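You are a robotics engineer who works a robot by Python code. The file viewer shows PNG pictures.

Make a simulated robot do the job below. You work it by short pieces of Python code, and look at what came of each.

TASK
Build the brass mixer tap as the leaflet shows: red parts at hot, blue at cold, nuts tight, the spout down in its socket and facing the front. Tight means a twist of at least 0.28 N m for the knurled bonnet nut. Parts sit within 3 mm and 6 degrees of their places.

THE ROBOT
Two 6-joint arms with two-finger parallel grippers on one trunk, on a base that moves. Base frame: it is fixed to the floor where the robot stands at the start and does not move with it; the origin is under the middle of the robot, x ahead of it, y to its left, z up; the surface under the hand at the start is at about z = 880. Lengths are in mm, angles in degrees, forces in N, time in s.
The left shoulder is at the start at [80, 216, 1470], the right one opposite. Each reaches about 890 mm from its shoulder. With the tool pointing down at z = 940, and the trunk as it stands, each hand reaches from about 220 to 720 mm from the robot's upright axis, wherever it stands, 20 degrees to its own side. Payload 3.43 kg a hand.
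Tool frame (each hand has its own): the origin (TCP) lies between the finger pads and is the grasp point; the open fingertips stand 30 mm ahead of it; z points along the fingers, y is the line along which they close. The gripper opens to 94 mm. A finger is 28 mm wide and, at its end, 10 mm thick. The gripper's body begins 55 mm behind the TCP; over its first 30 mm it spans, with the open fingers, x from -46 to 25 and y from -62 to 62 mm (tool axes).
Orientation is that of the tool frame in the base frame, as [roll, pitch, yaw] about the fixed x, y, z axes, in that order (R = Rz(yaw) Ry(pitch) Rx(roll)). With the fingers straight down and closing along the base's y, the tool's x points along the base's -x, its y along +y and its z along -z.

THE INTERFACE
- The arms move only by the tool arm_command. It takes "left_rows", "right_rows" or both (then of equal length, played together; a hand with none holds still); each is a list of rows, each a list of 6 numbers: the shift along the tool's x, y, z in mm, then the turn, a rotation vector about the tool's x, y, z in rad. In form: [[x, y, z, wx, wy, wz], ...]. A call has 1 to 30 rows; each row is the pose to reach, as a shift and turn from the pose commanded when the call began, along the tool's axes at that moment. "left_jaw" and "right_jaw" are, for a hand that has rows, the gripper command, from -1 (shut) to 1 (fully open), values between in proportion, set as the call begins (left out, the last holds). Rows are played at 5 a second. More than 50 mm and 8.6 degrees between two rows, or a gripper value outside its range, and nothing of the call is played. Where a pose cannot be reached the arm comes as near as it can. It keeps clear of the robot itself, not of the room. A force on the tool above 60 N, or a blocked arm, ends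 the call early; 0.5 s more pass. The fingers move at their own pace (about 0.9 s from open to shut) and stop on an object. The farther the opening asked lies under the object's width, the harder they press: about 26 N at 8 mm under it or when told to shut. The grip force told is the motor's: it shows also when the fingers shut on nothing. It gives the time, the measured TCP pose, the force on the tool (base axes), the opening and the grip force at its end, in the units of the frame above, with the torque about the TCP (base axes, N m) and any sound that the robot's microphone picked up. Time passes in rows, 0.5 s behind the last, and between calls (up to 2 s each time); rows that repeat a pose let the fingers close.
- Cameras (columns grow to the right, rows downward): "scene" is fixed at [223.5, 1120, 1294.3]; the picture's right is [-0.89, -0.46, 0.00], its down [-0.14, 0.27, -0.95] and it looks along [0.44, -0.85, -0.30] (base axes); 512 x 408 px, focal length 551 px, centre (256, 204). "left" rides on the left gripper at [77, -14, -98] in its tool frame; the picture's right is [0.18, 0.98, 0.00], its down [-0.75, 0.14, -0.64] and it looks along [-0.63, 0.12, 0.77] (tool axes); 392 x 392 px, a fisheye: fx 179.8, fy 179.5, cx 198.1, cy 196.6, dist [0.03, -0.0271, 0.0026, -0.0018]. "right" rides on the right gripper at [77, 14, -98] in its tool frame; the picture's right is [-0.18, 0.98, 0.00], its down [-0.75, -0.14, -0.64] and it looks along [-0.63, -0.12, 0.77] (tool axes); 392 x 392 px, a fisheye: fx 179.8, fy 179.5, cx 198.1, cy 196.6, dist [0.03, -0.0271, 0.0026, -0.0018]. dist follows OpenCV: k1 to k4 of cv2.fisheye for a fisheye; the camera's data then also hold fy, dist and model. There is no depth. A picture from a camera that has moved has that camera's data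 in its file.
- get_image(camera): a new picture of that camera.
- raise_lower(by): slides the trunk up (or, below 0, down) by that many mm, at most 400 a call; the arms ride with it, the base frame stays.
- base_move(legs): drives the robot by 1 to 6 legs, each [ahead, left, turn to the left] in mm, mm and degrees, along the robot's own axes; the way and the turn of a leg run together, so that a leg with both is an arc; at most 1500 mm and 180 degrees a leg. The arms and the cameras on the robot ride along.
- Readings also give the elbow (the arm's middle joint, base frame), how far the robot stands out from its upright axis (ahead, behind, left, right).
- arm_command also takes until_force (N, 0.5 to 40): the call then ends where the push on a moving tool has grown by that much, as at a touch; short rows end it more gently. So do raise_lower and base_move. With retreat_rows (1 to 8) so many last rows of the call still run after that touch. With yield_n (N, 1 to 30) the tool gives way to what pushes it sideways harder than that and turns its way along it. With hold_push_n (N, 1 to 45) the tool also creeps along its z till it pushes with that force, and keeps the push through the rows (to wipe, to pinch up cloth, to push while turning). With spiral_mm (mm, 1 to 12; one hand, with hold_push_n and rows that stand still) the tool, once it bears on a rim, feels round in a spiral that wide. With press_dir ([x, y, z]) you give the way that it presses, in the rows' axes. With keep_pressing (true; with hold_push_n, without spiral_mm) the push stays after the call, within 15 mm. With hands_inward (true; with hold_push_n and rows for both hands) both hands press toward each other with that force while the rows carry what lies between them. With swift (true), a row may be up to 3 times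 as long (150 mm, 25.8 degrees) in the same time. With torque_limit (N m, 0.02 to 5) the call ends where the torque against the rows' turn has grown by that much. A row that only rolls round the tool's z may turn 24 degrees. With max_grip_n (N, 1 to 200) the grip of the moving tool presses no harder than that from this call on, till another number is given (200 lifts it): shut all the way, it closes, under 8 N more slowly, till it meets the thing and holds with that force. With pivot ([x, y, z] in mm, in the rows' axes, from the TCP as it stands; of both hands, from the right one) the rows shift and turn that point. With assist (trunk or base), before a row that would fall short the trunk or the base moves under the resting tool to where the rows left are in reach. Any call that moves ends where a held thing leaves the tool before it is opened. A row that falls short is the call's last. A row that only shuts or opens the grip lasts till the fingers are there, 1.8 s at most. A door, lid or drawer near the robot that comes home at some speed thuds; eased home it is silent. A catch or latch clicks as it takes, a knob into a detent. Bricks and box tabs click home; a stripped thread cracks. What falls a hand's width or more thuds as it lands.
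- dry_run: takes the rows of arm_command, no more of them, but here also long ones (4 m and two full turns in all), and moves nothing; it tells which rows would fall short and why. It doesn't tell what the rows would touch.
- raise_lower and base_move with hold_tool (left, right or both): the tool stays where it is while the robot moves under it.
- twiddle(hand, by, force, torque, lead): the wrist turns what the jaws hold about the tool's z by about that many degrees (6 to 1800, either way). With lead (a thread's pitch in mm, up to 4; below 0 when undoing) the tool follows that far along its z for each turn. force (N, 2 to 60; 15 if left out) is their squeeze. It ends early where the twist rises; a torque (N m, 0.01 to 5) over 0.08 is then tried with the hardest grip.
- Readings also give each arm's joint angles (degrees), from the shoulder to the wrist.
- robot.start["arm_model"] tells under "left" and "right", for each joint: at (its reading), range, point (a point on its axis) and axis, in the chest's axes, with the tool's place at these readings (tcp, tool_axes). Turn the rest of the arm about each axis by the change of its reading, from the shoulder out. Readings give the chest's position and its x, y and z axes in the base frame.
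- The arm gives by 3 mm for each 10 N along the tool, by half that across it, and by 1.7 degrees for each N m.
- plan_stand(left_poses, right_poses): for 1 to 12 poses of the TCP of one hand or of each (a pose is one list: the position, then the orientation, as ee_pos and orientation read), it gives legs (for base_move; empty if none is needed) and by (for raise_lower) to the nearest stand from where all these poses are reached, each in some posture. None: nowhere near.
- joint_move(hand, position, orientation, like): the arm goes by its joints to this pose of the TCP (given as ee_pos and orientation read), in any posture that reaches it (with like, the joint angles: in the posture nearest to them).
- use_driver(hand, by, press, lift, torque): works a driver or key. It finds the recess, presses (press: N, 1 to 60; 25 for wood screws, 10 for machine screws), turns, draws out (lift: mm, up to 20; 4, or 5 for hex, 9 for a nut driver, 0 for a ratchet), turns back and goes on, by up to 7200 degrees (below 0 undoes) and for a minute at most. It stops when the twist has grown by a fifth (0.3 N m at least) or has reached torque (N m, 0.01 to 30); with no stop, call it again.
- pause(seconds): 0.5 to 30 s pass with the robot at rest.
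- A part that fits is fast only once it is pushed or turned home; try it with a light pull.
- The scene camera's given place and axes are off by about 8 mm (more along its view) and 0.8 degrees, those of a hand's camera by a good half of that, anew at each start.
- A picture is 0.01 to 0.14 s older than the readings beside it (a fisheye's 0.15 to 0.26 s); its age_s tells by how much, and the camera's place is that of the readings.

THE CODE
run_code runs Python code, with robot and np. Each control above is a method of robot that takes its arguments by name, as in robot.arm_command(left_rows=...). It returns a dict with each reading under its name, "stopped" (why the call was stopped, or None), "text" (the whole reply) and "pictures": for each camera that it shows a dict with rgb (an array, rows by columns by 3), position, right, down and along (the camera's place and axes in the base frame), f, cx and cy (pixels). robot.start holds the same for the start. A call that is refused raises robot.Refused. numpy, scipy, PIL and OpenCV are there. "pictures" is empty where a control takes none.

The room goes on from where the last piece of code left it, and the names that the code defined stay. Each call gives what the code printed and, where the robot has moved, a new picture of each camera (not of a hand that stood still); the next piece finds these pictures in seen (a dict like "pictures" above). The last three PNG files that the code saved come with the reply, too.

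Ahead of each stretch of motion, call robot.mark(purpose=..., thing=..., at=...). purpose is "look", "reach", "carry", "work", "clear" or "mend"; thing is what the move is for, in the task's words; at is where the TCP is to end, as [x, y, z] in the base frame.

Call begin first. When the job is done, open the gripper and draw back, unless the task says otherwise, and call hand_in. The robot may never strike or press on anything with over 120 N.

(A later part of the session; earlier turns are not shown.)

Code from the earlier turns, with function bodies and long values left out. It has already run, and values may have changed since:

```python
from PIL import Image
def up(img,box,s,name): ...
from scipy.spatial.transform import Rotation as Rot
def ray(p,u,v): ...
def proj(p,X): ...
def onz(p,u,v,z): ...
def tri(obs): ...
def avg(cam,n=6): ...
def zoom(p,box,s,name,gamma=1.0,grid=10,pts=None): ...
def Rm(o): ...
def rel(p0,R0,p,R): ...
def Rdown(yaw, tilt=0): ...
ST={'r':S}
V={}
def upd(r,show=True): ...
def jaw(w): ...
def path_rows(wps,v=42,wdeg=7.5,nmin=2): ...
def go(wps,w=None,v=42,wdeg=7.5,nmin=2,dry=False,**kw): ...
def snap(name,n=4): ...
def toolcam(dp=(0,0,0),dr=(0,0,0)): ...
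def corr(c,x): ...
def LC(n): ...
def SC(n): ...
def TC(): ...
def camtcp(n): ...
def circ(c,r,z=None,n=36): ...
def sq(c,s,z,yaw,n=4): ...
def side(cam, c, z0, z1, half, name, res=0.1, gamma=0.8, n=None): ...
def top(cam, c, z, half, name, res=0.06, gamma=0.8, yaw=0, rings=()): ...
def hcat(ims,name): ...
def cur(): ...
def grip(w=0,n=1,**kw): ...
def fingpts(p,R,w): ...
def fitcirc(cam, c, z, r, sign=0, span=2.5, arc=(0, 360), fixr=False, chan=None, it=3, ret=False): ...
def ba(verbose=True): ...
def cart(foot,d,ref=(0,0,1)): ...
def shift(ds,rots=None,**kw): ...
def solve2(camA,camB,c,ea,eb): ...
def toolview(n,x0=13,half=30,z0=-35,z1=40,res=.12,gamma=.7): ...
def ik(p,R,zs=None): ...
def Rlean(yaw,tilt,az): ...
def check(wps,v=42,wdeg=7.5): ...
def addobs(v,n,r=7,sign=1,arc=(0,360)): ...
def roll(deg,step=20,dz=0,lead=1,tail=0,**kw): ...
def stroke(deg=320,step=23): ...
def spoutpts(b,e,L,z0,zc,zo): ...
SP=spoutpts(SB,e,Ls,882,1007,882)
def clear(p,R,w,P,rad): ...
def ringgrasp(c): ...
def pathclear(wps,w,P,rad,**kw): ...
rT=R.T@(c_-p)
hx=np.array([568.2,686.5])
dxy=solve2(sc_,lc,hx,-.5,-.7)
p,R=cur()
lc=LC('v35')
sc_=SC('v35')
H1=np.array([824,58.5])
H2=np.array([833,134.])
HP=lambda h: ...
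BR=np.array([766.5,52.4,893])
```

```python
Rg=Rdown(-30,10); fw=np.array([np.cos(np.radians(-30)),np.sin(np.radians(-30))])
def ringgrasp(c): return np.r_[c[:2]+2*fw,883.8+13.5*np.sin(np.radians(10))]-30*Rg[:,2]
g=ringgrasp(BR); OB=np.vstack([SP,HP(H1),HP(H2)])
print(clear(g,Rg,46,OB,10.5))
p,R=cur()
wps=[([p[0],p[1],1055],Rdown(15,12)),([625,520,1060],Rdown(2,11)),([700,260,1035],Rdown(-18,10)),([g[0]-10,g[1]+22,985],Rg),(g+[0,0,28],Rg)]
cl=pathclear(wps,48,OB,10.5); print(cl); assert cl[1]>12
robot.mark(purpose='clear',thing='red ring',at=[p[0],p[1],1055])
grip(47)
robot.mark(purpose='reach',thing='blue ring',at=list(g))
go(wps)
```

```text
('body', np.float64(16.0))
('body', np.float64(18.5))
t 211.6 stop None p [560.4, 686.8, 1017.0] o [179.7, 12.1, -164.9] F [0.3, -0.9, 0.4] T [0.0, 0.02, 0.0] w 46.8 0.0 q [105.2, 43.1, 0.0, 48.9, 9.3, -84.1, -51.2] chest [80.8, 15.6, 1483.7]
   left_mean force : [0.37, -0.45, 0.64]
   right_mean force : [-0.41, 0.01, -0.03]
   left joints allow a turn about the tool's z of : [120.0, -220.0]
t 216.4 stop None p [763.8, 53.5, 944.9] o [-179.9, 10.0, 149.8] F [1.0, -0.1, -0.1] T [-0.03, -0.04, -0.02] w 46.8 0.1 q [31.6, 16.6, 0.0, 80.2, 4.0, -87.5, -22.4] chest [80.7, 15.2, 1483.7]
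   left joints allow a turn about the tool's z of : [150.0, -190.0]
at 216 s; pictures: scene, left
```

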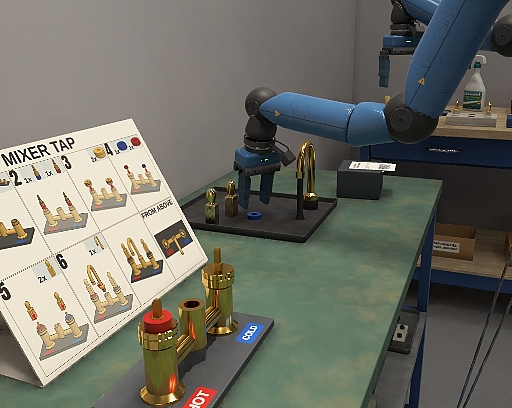

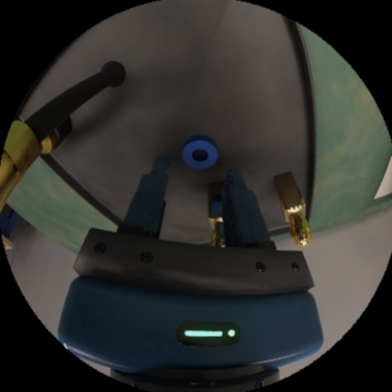

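```python
snap('v36'); p,R=camtcp('v36'); print(p,Rot.from_matrix(R).as_euler('xyz',degrees=True))
lc=LC('v36'); sc_=SC('v36')
c_,*rest=fitcirc(lc,BR,893,7,sign=1,chan=(0,0,1)); print(c_,rest)
hcat([top(lc,c_,893,40,None,res=.14,yaw=-30,rings=(7,16)),side(sc_,hx,935,1025,30,None,res=.12)],'a.png')
```

```text
v36 cam in tool [ 77.01 -14.27 -97.88] [-0.6312, 0.1185, 0.7665] [0.1848, 0.9828, 0.0001]
[763.25  52.33 944.35] [-179.94   10.06  149.85]
[764.41  53.05 893.  ] [np.float64(7.14), 0.09, 72]
at 216 s; pictures: a.png
```

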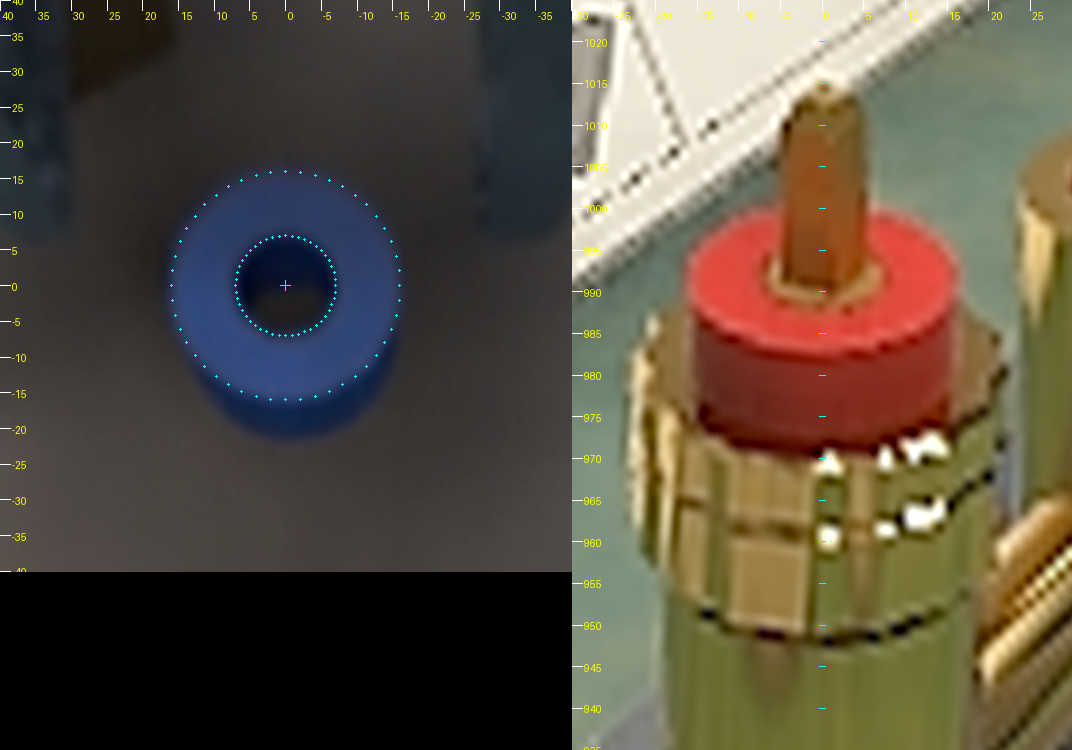

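```python
g=ringgrasp(c_)-[0,0,1.0]
go([(g+[0,0,18],Rg),(g,Rg)],v=7,until_force=3)
print(cur()[0],g)
assert cur()[0][2]<g[2]+3.5
grip(0)
assert 28<ST['r']['left_grip_width']<34
snap('v37'); p,R=camtcp('v37')
c_,*rest=fitcirc(LC('v37'),c_,893,7,sign=1,chan=(0,0,1)); rT=R.T@(c_-p); print(c_,rest,rT); rT[1]=.2
p,R=cur(); Rp=Rdown(10,10); cx=np.array([583.3,526.2])
tp=np.r_[cx,1031]-Rp@rT
wps=[(p+[-2,3,45],Rg),([715,190,1020],Rdown(-22,10)),([622,430,1055],Rdown(0,10)),(tp,Rp)]
cl=pathclear(wps,32,OB,10.5,v=34); print(cl); assert cl[1]>10
robot.mark(purpose='carry',thing='blue ring',at=list(tp-[0,0,38]))
go(wps,v=34)
```

```text
t 218.2 stop None p [762.5, 55.1, 916.6] o [-179.9, 10.0, 149.9] F [0.0, -0.5, 0.1] T [0.01, 0.01, 0.0] w 46.8 0.1 q [31.8, 16.5, 0.0, 75.3, 4.0, -82.4, -22.8] chest [81.0, 15.1, 1483.7]
   left joints allow a turn about the tool's z of : [150.0, -190.0]
[762.96  54.86 916.96] [761.63  54.66 914.69]
t 219.3 stop None p [762.6, 55.8, 917.5] o [-179.9, 10.0, 149.9] F [-0.7, -0.2, -0.2] T [0.01, 0.02, -0.02] w 30.0 26.3 q [31.9, 16.5, 0.0, 75.3, 4.0, -82.6, -22.9] chest [80.9, 15.1, 1483.7]
   left_mean force : [0.23, 0.27, -0.14]
   right_mean force : [-0.01, -0.11, 0.11]
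   left joints allow a turn about the tool's z of : [150.0, -190.0]
v37 cam in tool [ 76.99 -14.13 -97.92] [-0.6306, 0.1187, 0.767] [0.1847, 0.9827, -0.0002]
[766.4   53.36 893.  ] [np.float64(7.24), 0.1, 72] [-0.18  0.35 24.5 ]
('body', np.float64(16.7))
t 223.5 stop None p [576.2, 526.1, 1053.3] o [-179.8, 10.1, -169.9] F [-0.6, -0.4, 0.1] T [-0.01, -0.01, 0.01] w 30.0 25.9 q [95.3, 20.8, 0.0, 93.6, 7.6, -107.4, -43.2] chest [80.7, 15.6, 1483.7]
   left joints allow a turn about the tool's z of : [130.0, -210.0]
at 223 s; pictures: scene, left
```

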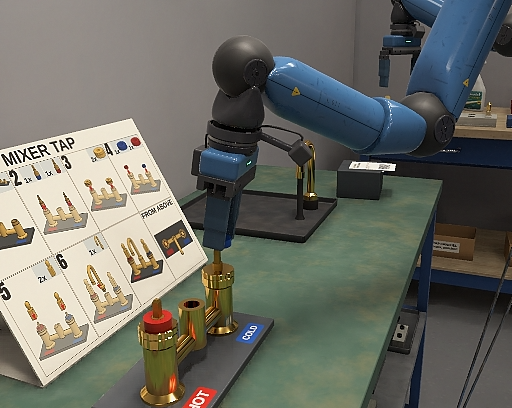

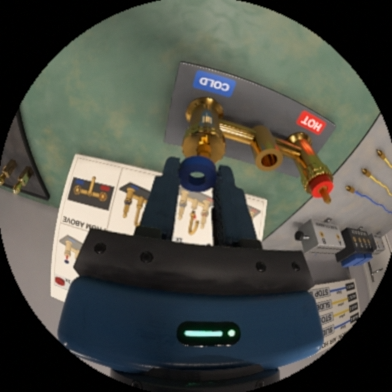

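```python
snap('v38'); p,R=camtcp('v38'); print(p,Rot.from_matrix(R).as_euler('xyz',degrees=True),p+R@rT)
lc=LC('v38'); sc_=SC('v38')
hcat([side(sc_,cx,965,1060,32,None,res=.11),side(lc,cx,945,1050,30,None,res=.12)],'a.png')
```

```text
v38 cam in tool [ 77.33 -14.17 -97.83] [-0.6299, 0.1176, 0.7677] [0.1836, 0.983, 0.0003]
[ 574.8   524.91 1052.04] [-179.81    9.96 -169.98] [ 579.13  525.8  1027.94]
at 223 s; pictures: a.png
```

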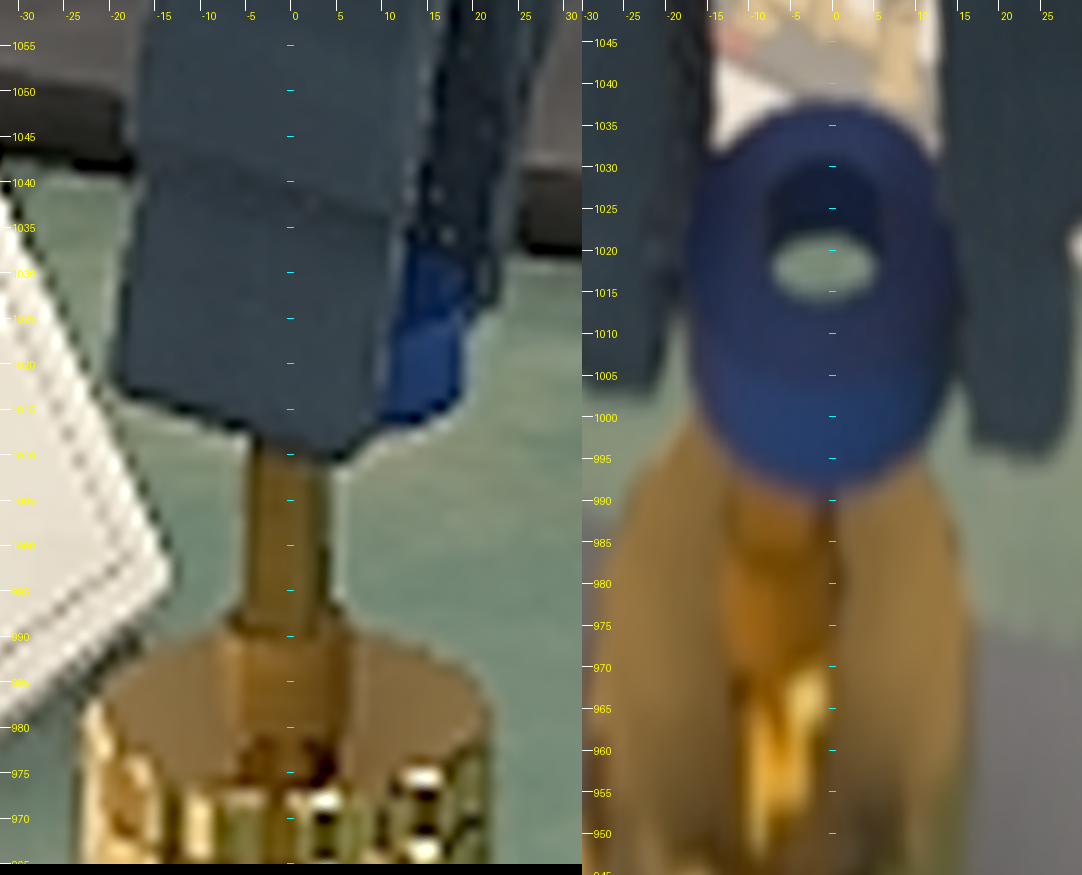

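```python
print([(v,V[v]['left']['age_s'],V[v]['scene']['age_s']) for v in ('v34','v36','v38')])
upd(robot.pause(seconds=.5))
snap('v39'); p,R=camtcp('v39'); print(p,Rot.from_matrix(R).as_euler('xyz',degrees=True),p+R@rT)
lc=LC('v39'); sc_=SC('v39')
hcat([side(sc_,cx,965,1060,32,None,res=.11),side(lc,cx,945,1050,30,None,res=.12)],'a.png')
```

```text
[('v34', 0.214, 0.109), ('v36', 0.234, 0.063), ('v38', 0.223, 0.085)]
t 224.0 stop None p [575.8, 527.0, 1053.6] o [-179.9, 10.1, -170.0] F [-0.4, 0.0, 0.1] T [0.02, 0.02, -0.01] w 30.0 26.1 q [95.3, 20.8, 0.0, 93.7, 7.6, -107.4, -43.2] chest [80.7, 15.4, 1483.7]
   left_mean force : [0.07, -0.12, -0.31]
   right_mean force : [0.08, -0.21, -0.13]
v39 cam in tool [ 77.01 -14.5  -97.94] [-0.6302, 0.1179, 0.7675] [0.1851, 0.9827, 0.001]
[ 576.15  524.53 1053.24] [-179.81   10.02 -169.92] [ 580.5   525.42 1029.15]
at 224 s; pictures: scene, a.png
```

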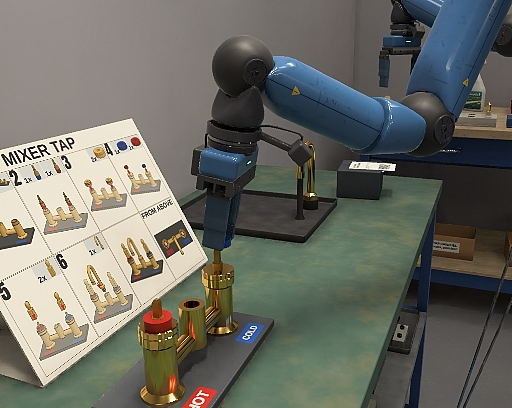

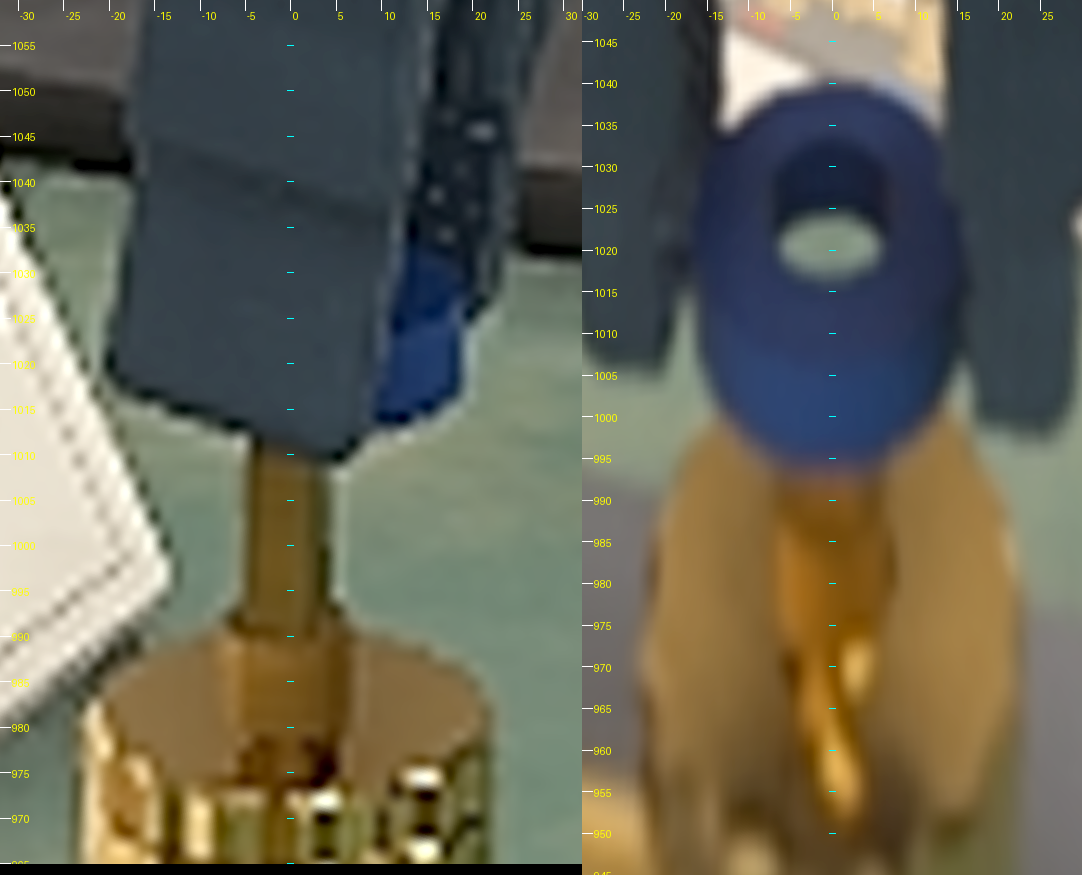

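```python
dxy=solve2(sc_,lc,cx,-3.1,.3); print(dxy)
shift([[*dxy,-z] for z in (2,7,13,19,23,26,29,32,35,38,41,43)],until_force=5)
p,R=cur(); print(p,p+R@rT)
snap('v40'); lc=LC('v40'); sc_=SC('v40')
hcat([side(sc_,cx,950,1030,32,None,res=.11),side(lc,cx,945,1030,30,None,res=.12)],'a.png')
ims=[top(LC(v),H,z,24,None,res=.13,gamma=.7) for v,H,z in (('v26',H1,926),('v26',H1,882.5),('v26',H2,926),('v26',H2,882.5))]
hcat(ims,'b.png')
hcat([side(SC('v36'),H1,870,975,25,None,res=.14),side(SC('v36'),H2,870,975,25,None,res=.14),side(LC('v37'),H2,860,975,25,None,res=.14),side(LC('v37'),H1,860,975,25,None,res=.14)],'c.png')
```

```text
[3.21 0.68]
t 226.9 stop stopped in row 12 (left hand): the force on the tool changed by as much as was asked; the commanded pose now lies on the row's line, as far along as the tool got p [578.7, 526.2, 1015.9] o [-179.9, 10.1, -170.0] F [0.2, 0.5, 0.8] T [0.02, -0.05, -0.01] w 30.2 26.0 q [94.9, 19.7, 0.0, 88.7, 7.3, -101.3, -43.7] chest [80.9, 15.3, 1483.7]
   left joints allow a turn about the tool's z of : [120.0, -210.0]
   stopped in row 12 (left hand) : the force on the tool changed by as much as was asked; the commanded pose now lies on the row's line, as far along as the tool got
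[ 579.68  525.25 1016.74] [584.04 526.19 992.65]
v40 cam in tool [ 76.77 -14.28 -98.17] [-0.6304, 0.1184, 0.7672] [0.1843, 0.9829, -0.0003]
at 227 s; pictures: scene, left, a.png, b.png, c.png
```

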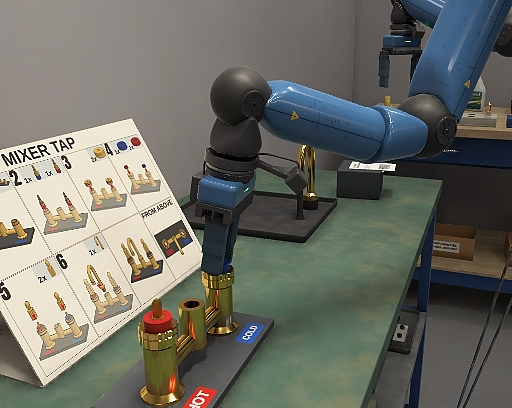

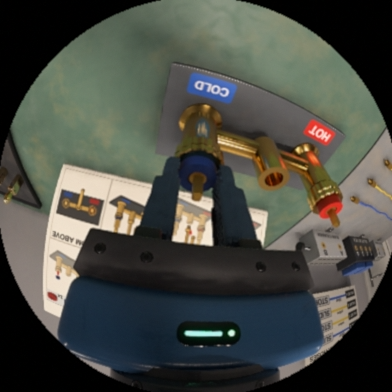

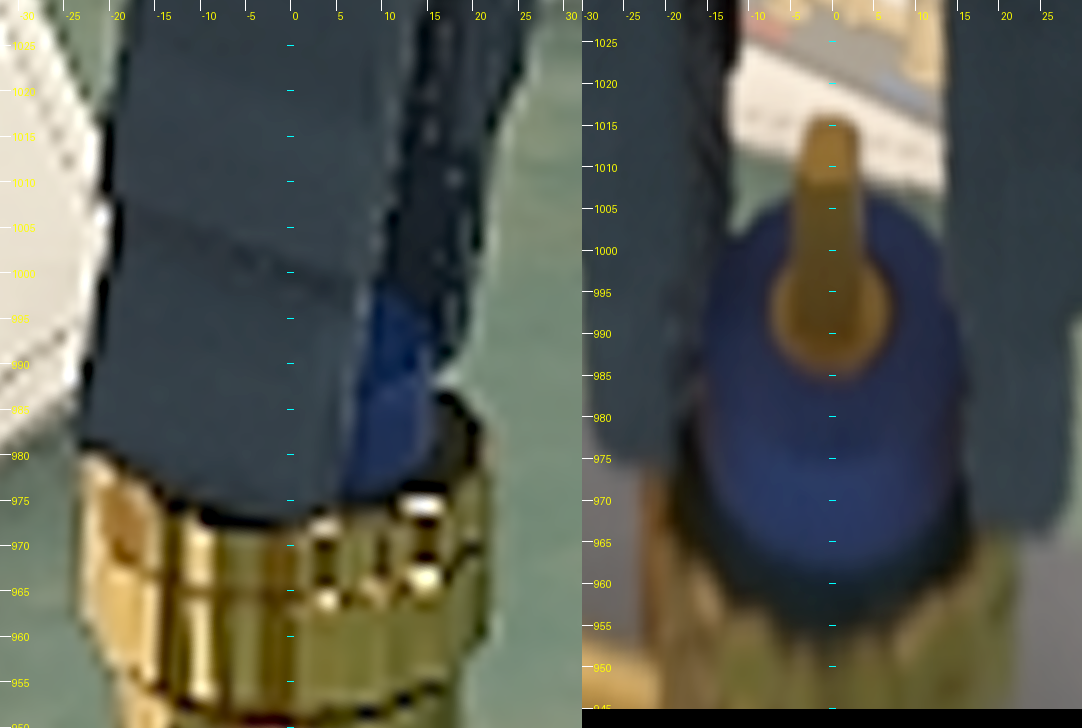

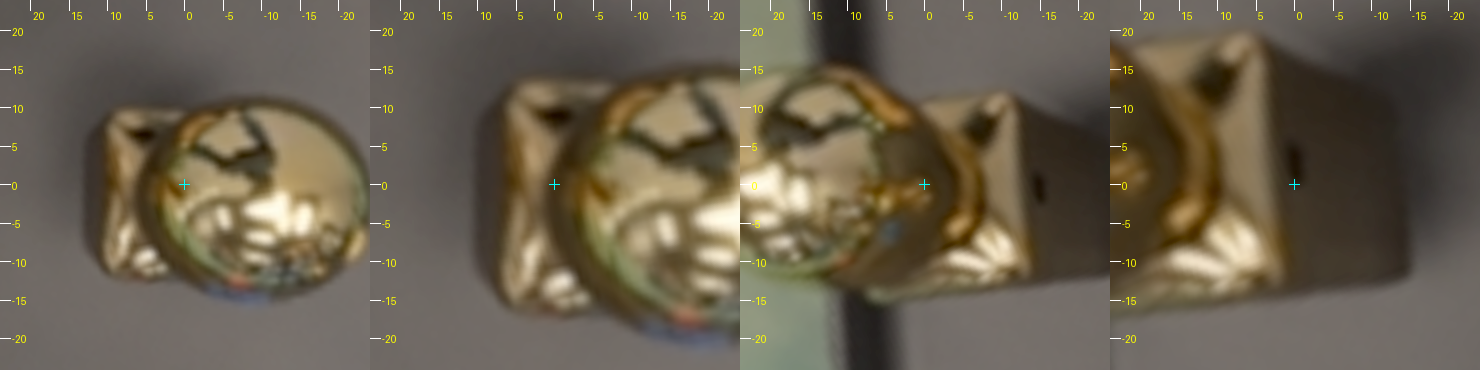

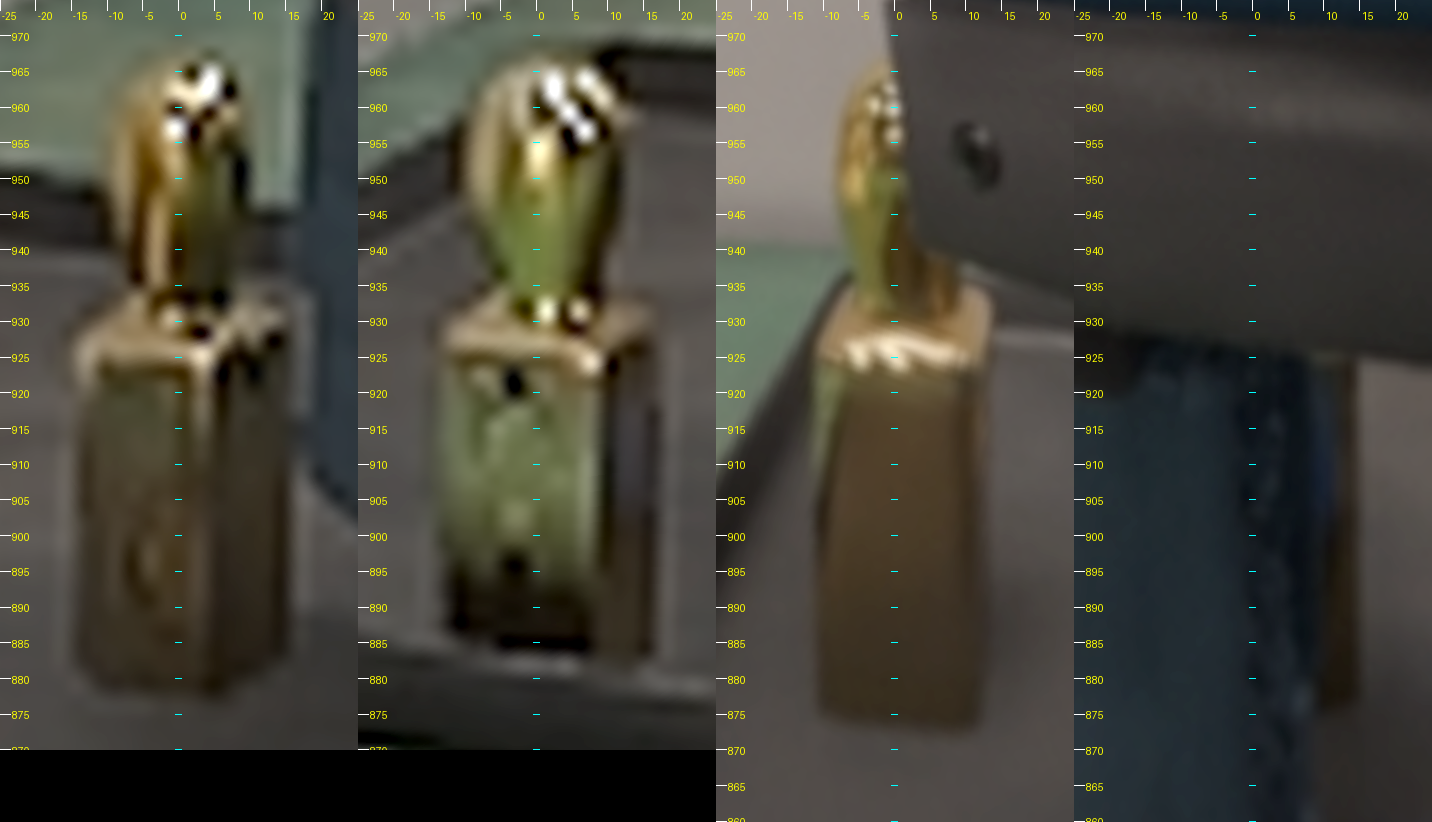

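```python
def enh(im):
    a=np.asarray(im).astype(float); g=a[...,1]; lo,hi=np.percentile(g[40:,40:],[3,99]); return Image.fromarray(np.clip((g-lo)/(hi-lo)*255,0,255).astype(np.uint8)).convert('RGB')
ims=[top(LC(v),hx,z,12,None,res=.065,gamma=.8,yaw=5.2) for v,z in (('v24',1000),('v25',1000),('v35',1000),('v23',1000))]
hcat(ims,'a.png')
ims=[top(LC(v),cx,z,12,None,res=.065,gamma=.8,yaw=5.2) for v,z in (('v28',1000),('v30',1000),('v31',1000),('v40',1000))]
hcat(ims,'b.png')
hcat([side(SC('v40'),hx,985,1020,12,None,res=.05),side(SC('v36'),cx,985,1020,12,None,res=.05)],'c.png')
for c in (hx,cx): d=SC('v40')['position'][:2]-c; print(np.degrees(np.arctan2(d[1],d[0])))
```

```text
128.19835144531982
121.10871821936593
at 227 s; pictures: a.png, b.png, c.png
```

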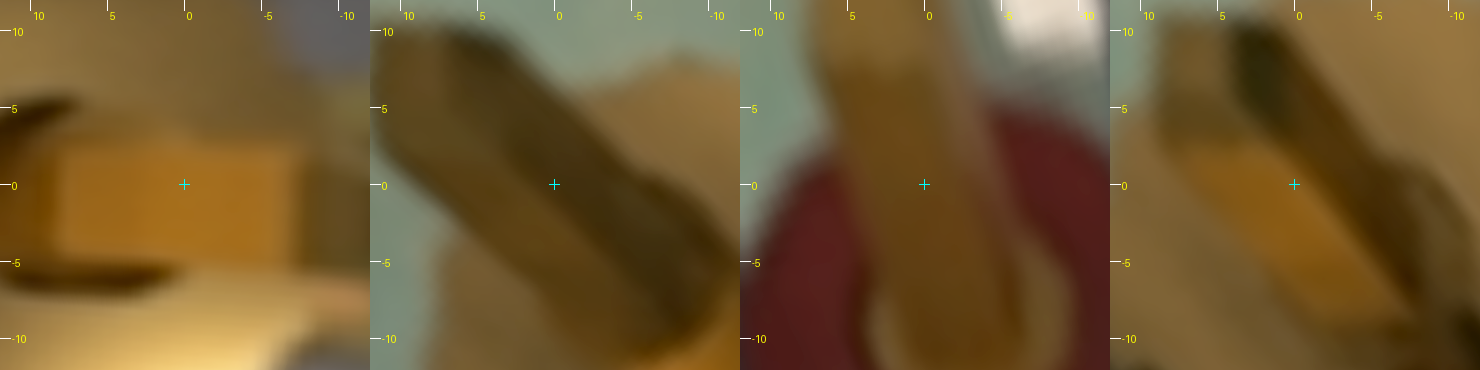

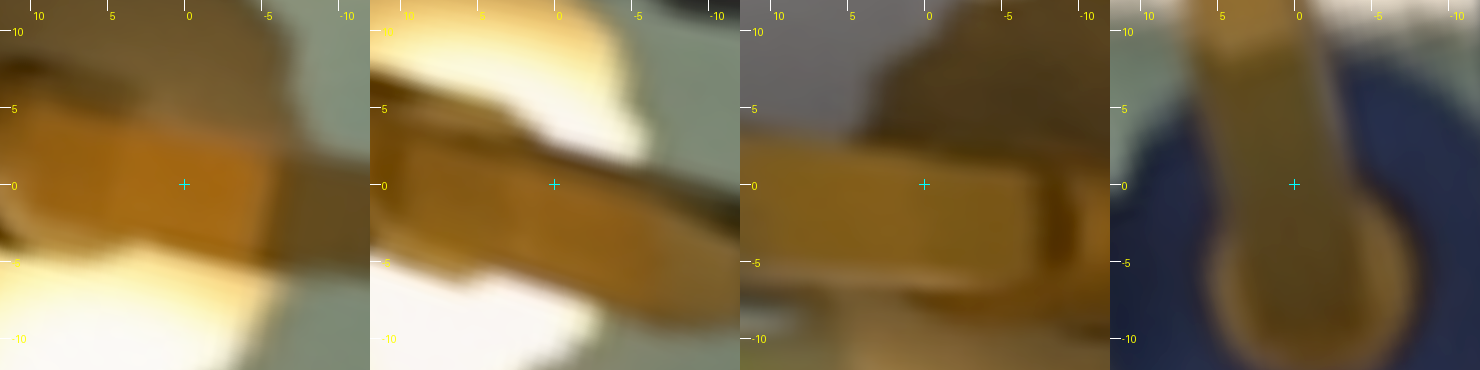

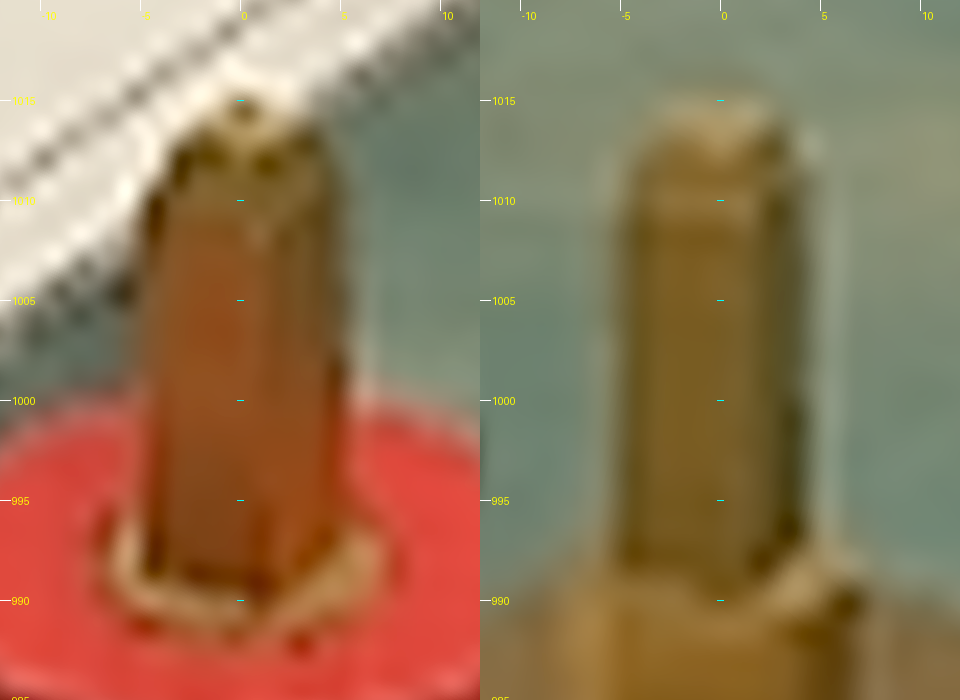

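```python
def look(name):
    upd(robot.pause(seconds=.5),show=False); snap(name); p,R=camtcp(name); print(p,Rot.from_matrix(R).as_euler('xyz',degrees=True)); return p,R,LC(name),SC(name)
H1=np.array([823.3,58]);H2=np.array([832.3,133])
p,R=cur()
robot.mark(purpose='clear',thing='blue ring',at=[p[0],p[1],1055])
grip(46)
robot.mark(purpose='reach',thing='handle',at=[*H2,929])
wps=[([p[0],p[1],1055],Rdown(10,10)),([720,300,1052],Rdown(8,6)),([*H2,1012],Rdown(6)),([*H2,962],Rdown(6))]
go(wps)
p,R,lc,sc_=look('v41')
hcat([top(lc,H2,926,26,None,res=.1,yaw=6,gamma=.7),top(lc,H2,883,26,None,res=.1,yaw=6,gamma=.6),side(sc_,cx,950,1025,28,None,res=.12)],'a.png')
```

```text
t 227.9 stop None p [580.2, 524.6, 1018.0] o [-179.9, 10.1, -170.0] F [-0.6, -1.0, 1.0] T [-0.01, -0.03, 0.01] w 46.2 0.0 q [94.8, 19.6, 0.0, 88.7, 7.3, -101.2, -43.6] chest [80.8, 15.2, 1483.7]
   left_mean force : [-0.22, 0.52, 0.58]
   right_mean force : [-0.09, -0.03, 0.08]
   left joints allow a turn about the tool's z of : [120.0, -210.0]
t 231.7 stop None p [833.4, 133.7, 960.3] o [179.8, 0.4, -173.8] F [0.2, 0.1, -0.6] T [0.01, 0.0, 0.01] w 46.2 0.0 q [39.4, 34.5, 0.0, 55.3, -0.2, -89.4, 6.1] chest [81.1, 15.0, 1483.7]
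   left joints allow a turn about the tool's z of : [170.0, -160.0]
v41 cam in tool [ 77.26 -13.97 -97.96] [-0.6311, 0.1179, 0.7668] [0.184, 0.9829, 0.0004]
[833.83 134.99 960.71] [ 179.99   -0.07 -173.84]
at 232 s; pictures: scene, left, a.png
```

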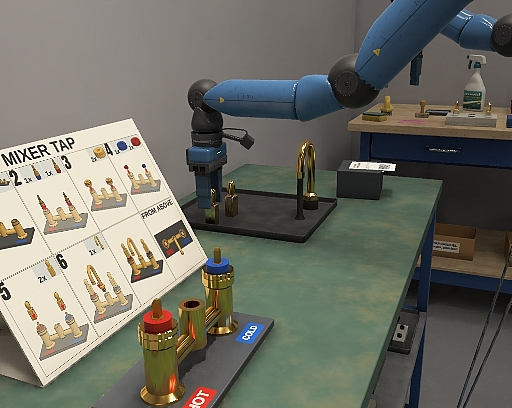

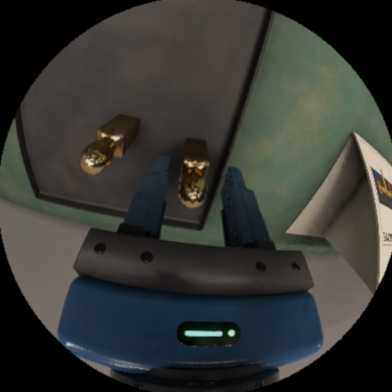

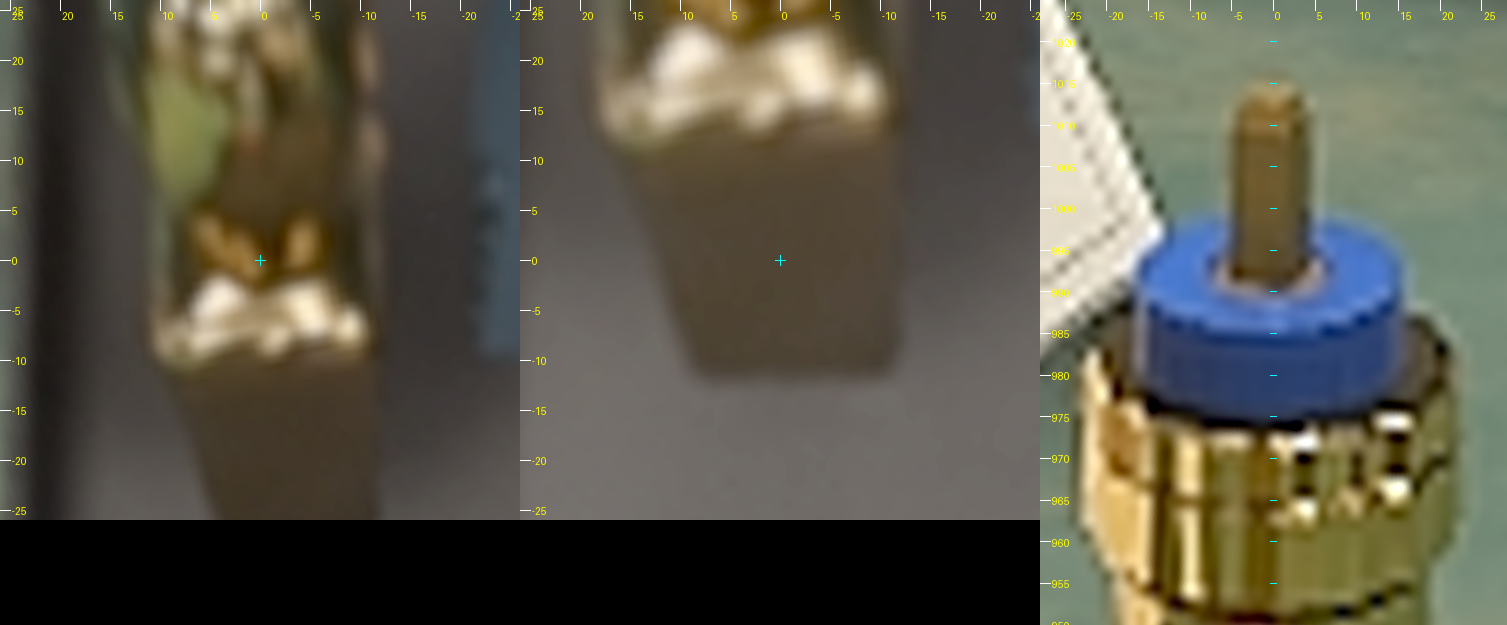

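```python
h=H2+Rot.from_euler('z',6,degrees=True).as_matrix()[:2,:2]@[-.5,-.8]
go([([*h,950],Rdown(6)),([*h,927.5],Rdown(6))],v=12,w=40)
grip(0)
assert 19<ST['r']['left_grip_width']<26
p,R=cur(); print(p); hb=p[2]-883; print(hb)
hx=np.array([568.2,686.5])
robot.mark(purpose='carry',thing='handle',at=[*hx,992+hb])
wps=[(p+[0,0,45],Rdown(6)),([725,300,1050],Rdown(6,4)),([640,560,1066],Rdown(5.2,2)),([*hx,1020+hb],Rdown(5.2))]
go(wps,v=34)
p,R,lc,sc_=look('v42')
hcat([side(sc_,hx,975,1065,30,None,res=.11),side(lc,hx,955,1060,25,None,res=.12),top(lc,hx,p[2]-hb,22,None,res=.1,yaw=5.2,gamma=.6)],'a.png')
```

```text
t 233.6 stop None p [831.9, 132.2, 927.5] o [180.0, -0.1, -173.8] F [-0.8, 0.1, 0.5] T [-0.01, 0.0, 0.02] w 39.9 0.1 q [39.2, 36.2, 0.0, 46.0, 0.0, -82.4, 6.2] chest [80.9, 15.1, 1483.7]
   left joints allow a turn about the tool's z of : [170.0, -160.0]
t 234.3 stop None p [831.8, 131.9, 927.0] o [179.8, 0.3, -173.7] F [0.7, -0.6, -0.5] T [0.0, 0.01, 0.02] w 26.1 26.3 q [39.1, 35.8, 0.0, 46.7, -0.2, -82.1, 6.4] chest [80.9, 15.1, 1483.7]
   left_mean force : [-0.03, 0.17, 0.09]
   right_mean force : [-0.01, -0.35, 0.18]
   left joints allow a turn about the tool's z of : [170.0, -160.0]
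Traceback (most recent call last):
  File "code86", line 5, in <module>
    assert 19<ST['r']['left_grip_width']<26
           ^^^^^^^^^^^^^^^^^^^^^^^^^^^^^^^^
AssertionError
at 234 s; pictures: scene, left
```

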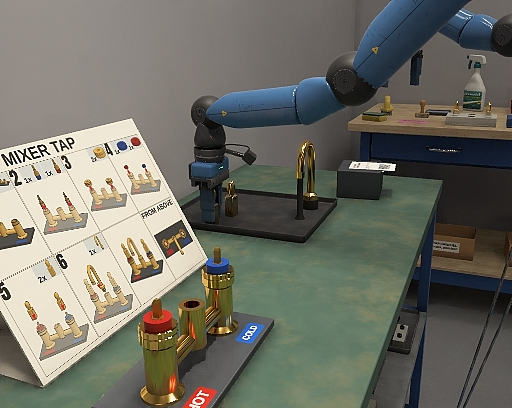

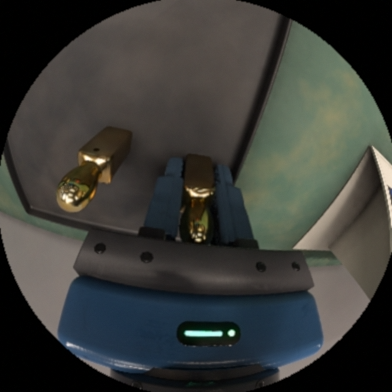

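```python
p,R,lc,sc_=look('v42'); print(ST['r']['left_grip_width'])
zoom(lc,(140,135,265,255),8,'a.png',gamma=.55)
hcat([toolview('v42',x0=11,half=35,z0=-35,z1=55,gamma=.55,res=.11),toolview('v42',x0=0,half=35,z0=-45,z1=45,gamma=.55,res=.11)],'b.png')
hcat([toolview('v12',x0=13,half=30,z0=-45,z1=40,gamma=.55,res=.11),side(SC('v31'),cx,935,1045,50,None,res=.14,gamma=.6)],'c.png')
```

```text
v42 cam in tool [ 76.99 -14.26 -97.99] [-0.6316, 0.1177, 0.7663] [0.1833, 0.983, 0.0002]
[832.07 130.6  927.  ] [ 179.75    0.4  -173.83]
26.1
at 235 s; pictures: scene, a.png, b.png, c.png
```

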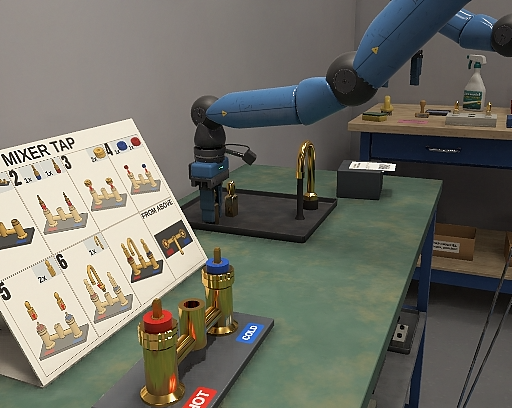

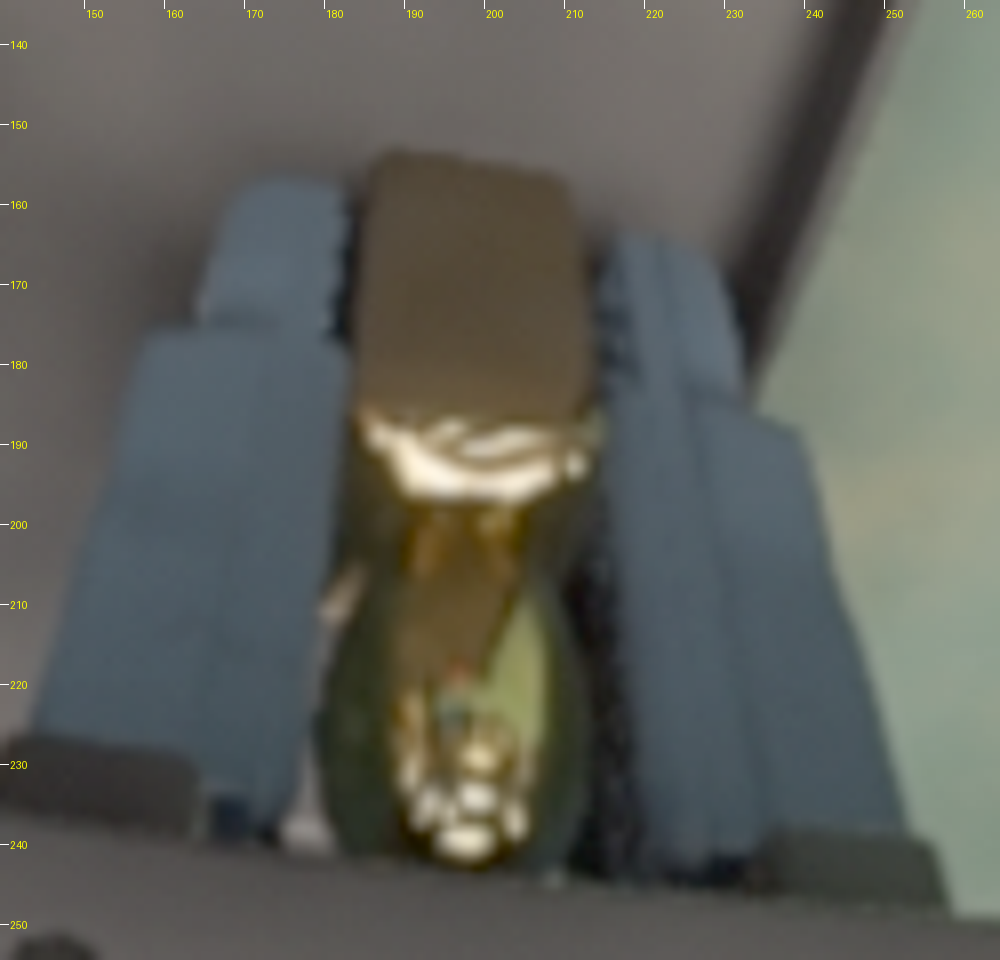

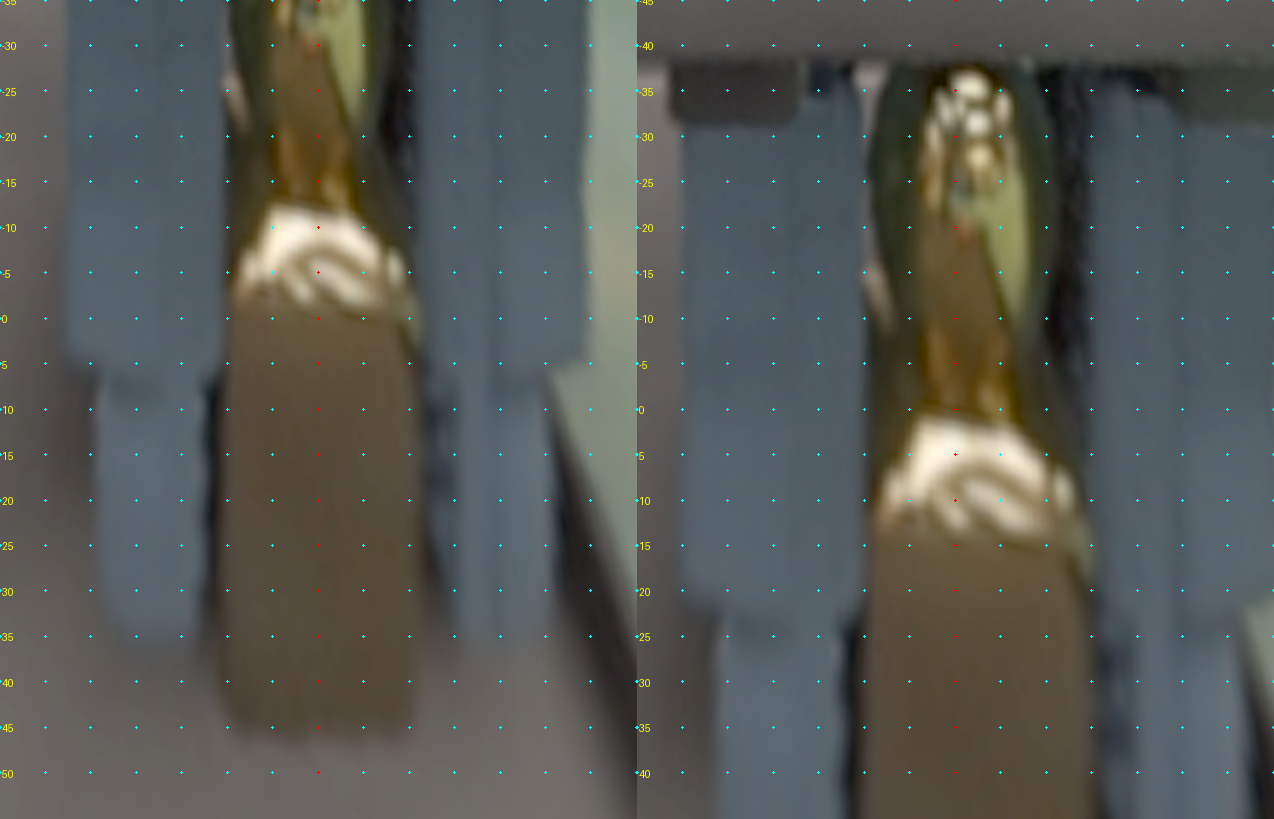

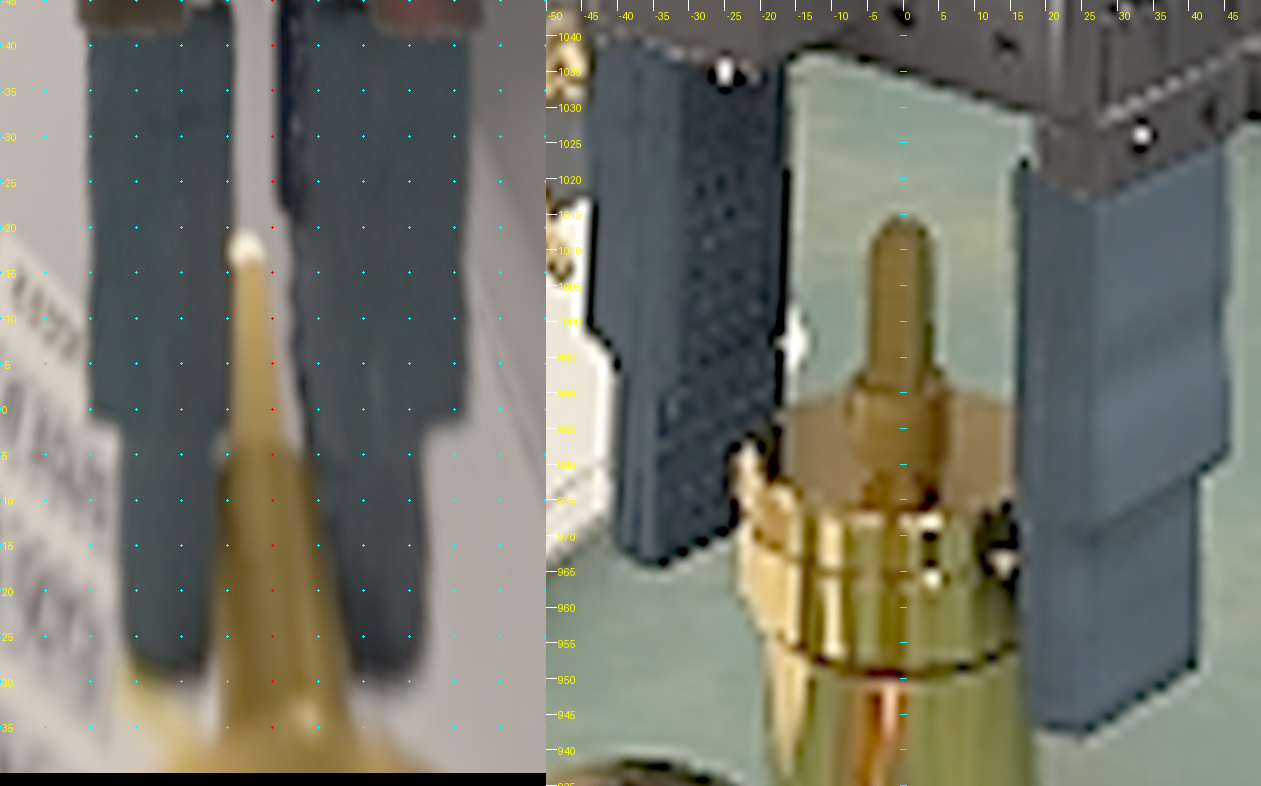

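```python
p,R=cur(); hb=p[2]-882.7; print(hb)
hx=np.array([568.2,686.5])
robot.mark(purpose='carry',thing='handle',at=[*hx,992+hb])
wps=[(p+[0,0,45],Rdown(6)),([725,300,1045],Rdown(6,4)),([640,560,1066],Rdown(5.2,2)),([*hx,1021+hb],Rdown(5.2))]
go(wps,v=32)
p,R,lc,sc_=look('v43')
hcat([side(sc_,hx,975,1065,30,None,res=.11),side(lc,hx,955,1060,25,None,res=.12),top(lc,hx,p[2]-hb,22,None,res=.1,yaw=5.2,gamma=.6)],'a.png')
hcat([toolview(v,x0=11,half=25,z0=-35,z1=55,gamma=.55,res=.12) for v in ('v42','v43')],'b.png')
```

```text
44.24115065533272
t 240.3 stop None p [570.0, 689.3, 1067.2] o [-179.7, 0.0, -175.0] F [0.0, 0.0, -2.4] T [0.0, 0.0, 0.04] w 26.1 26.4 q [101.7, 52.4, 0.0, 40.8, 0.1, -93.5, -57.4] chest [81.1, 15.5, 1483.7]
   left joints allow a turn about the tool's z of : [110.0, -230.0]
v43 cam in tool [ 77.02 -14.33 -97.82] [-0.6308, 0.1178, 0.767] [0.184, 0.9829, 0.0005]
[ 569.52  687.39 1065.81] [-179.7    -0.02 -175.03]
at 241 s; pictures: scene, left, a.png, b.png
```

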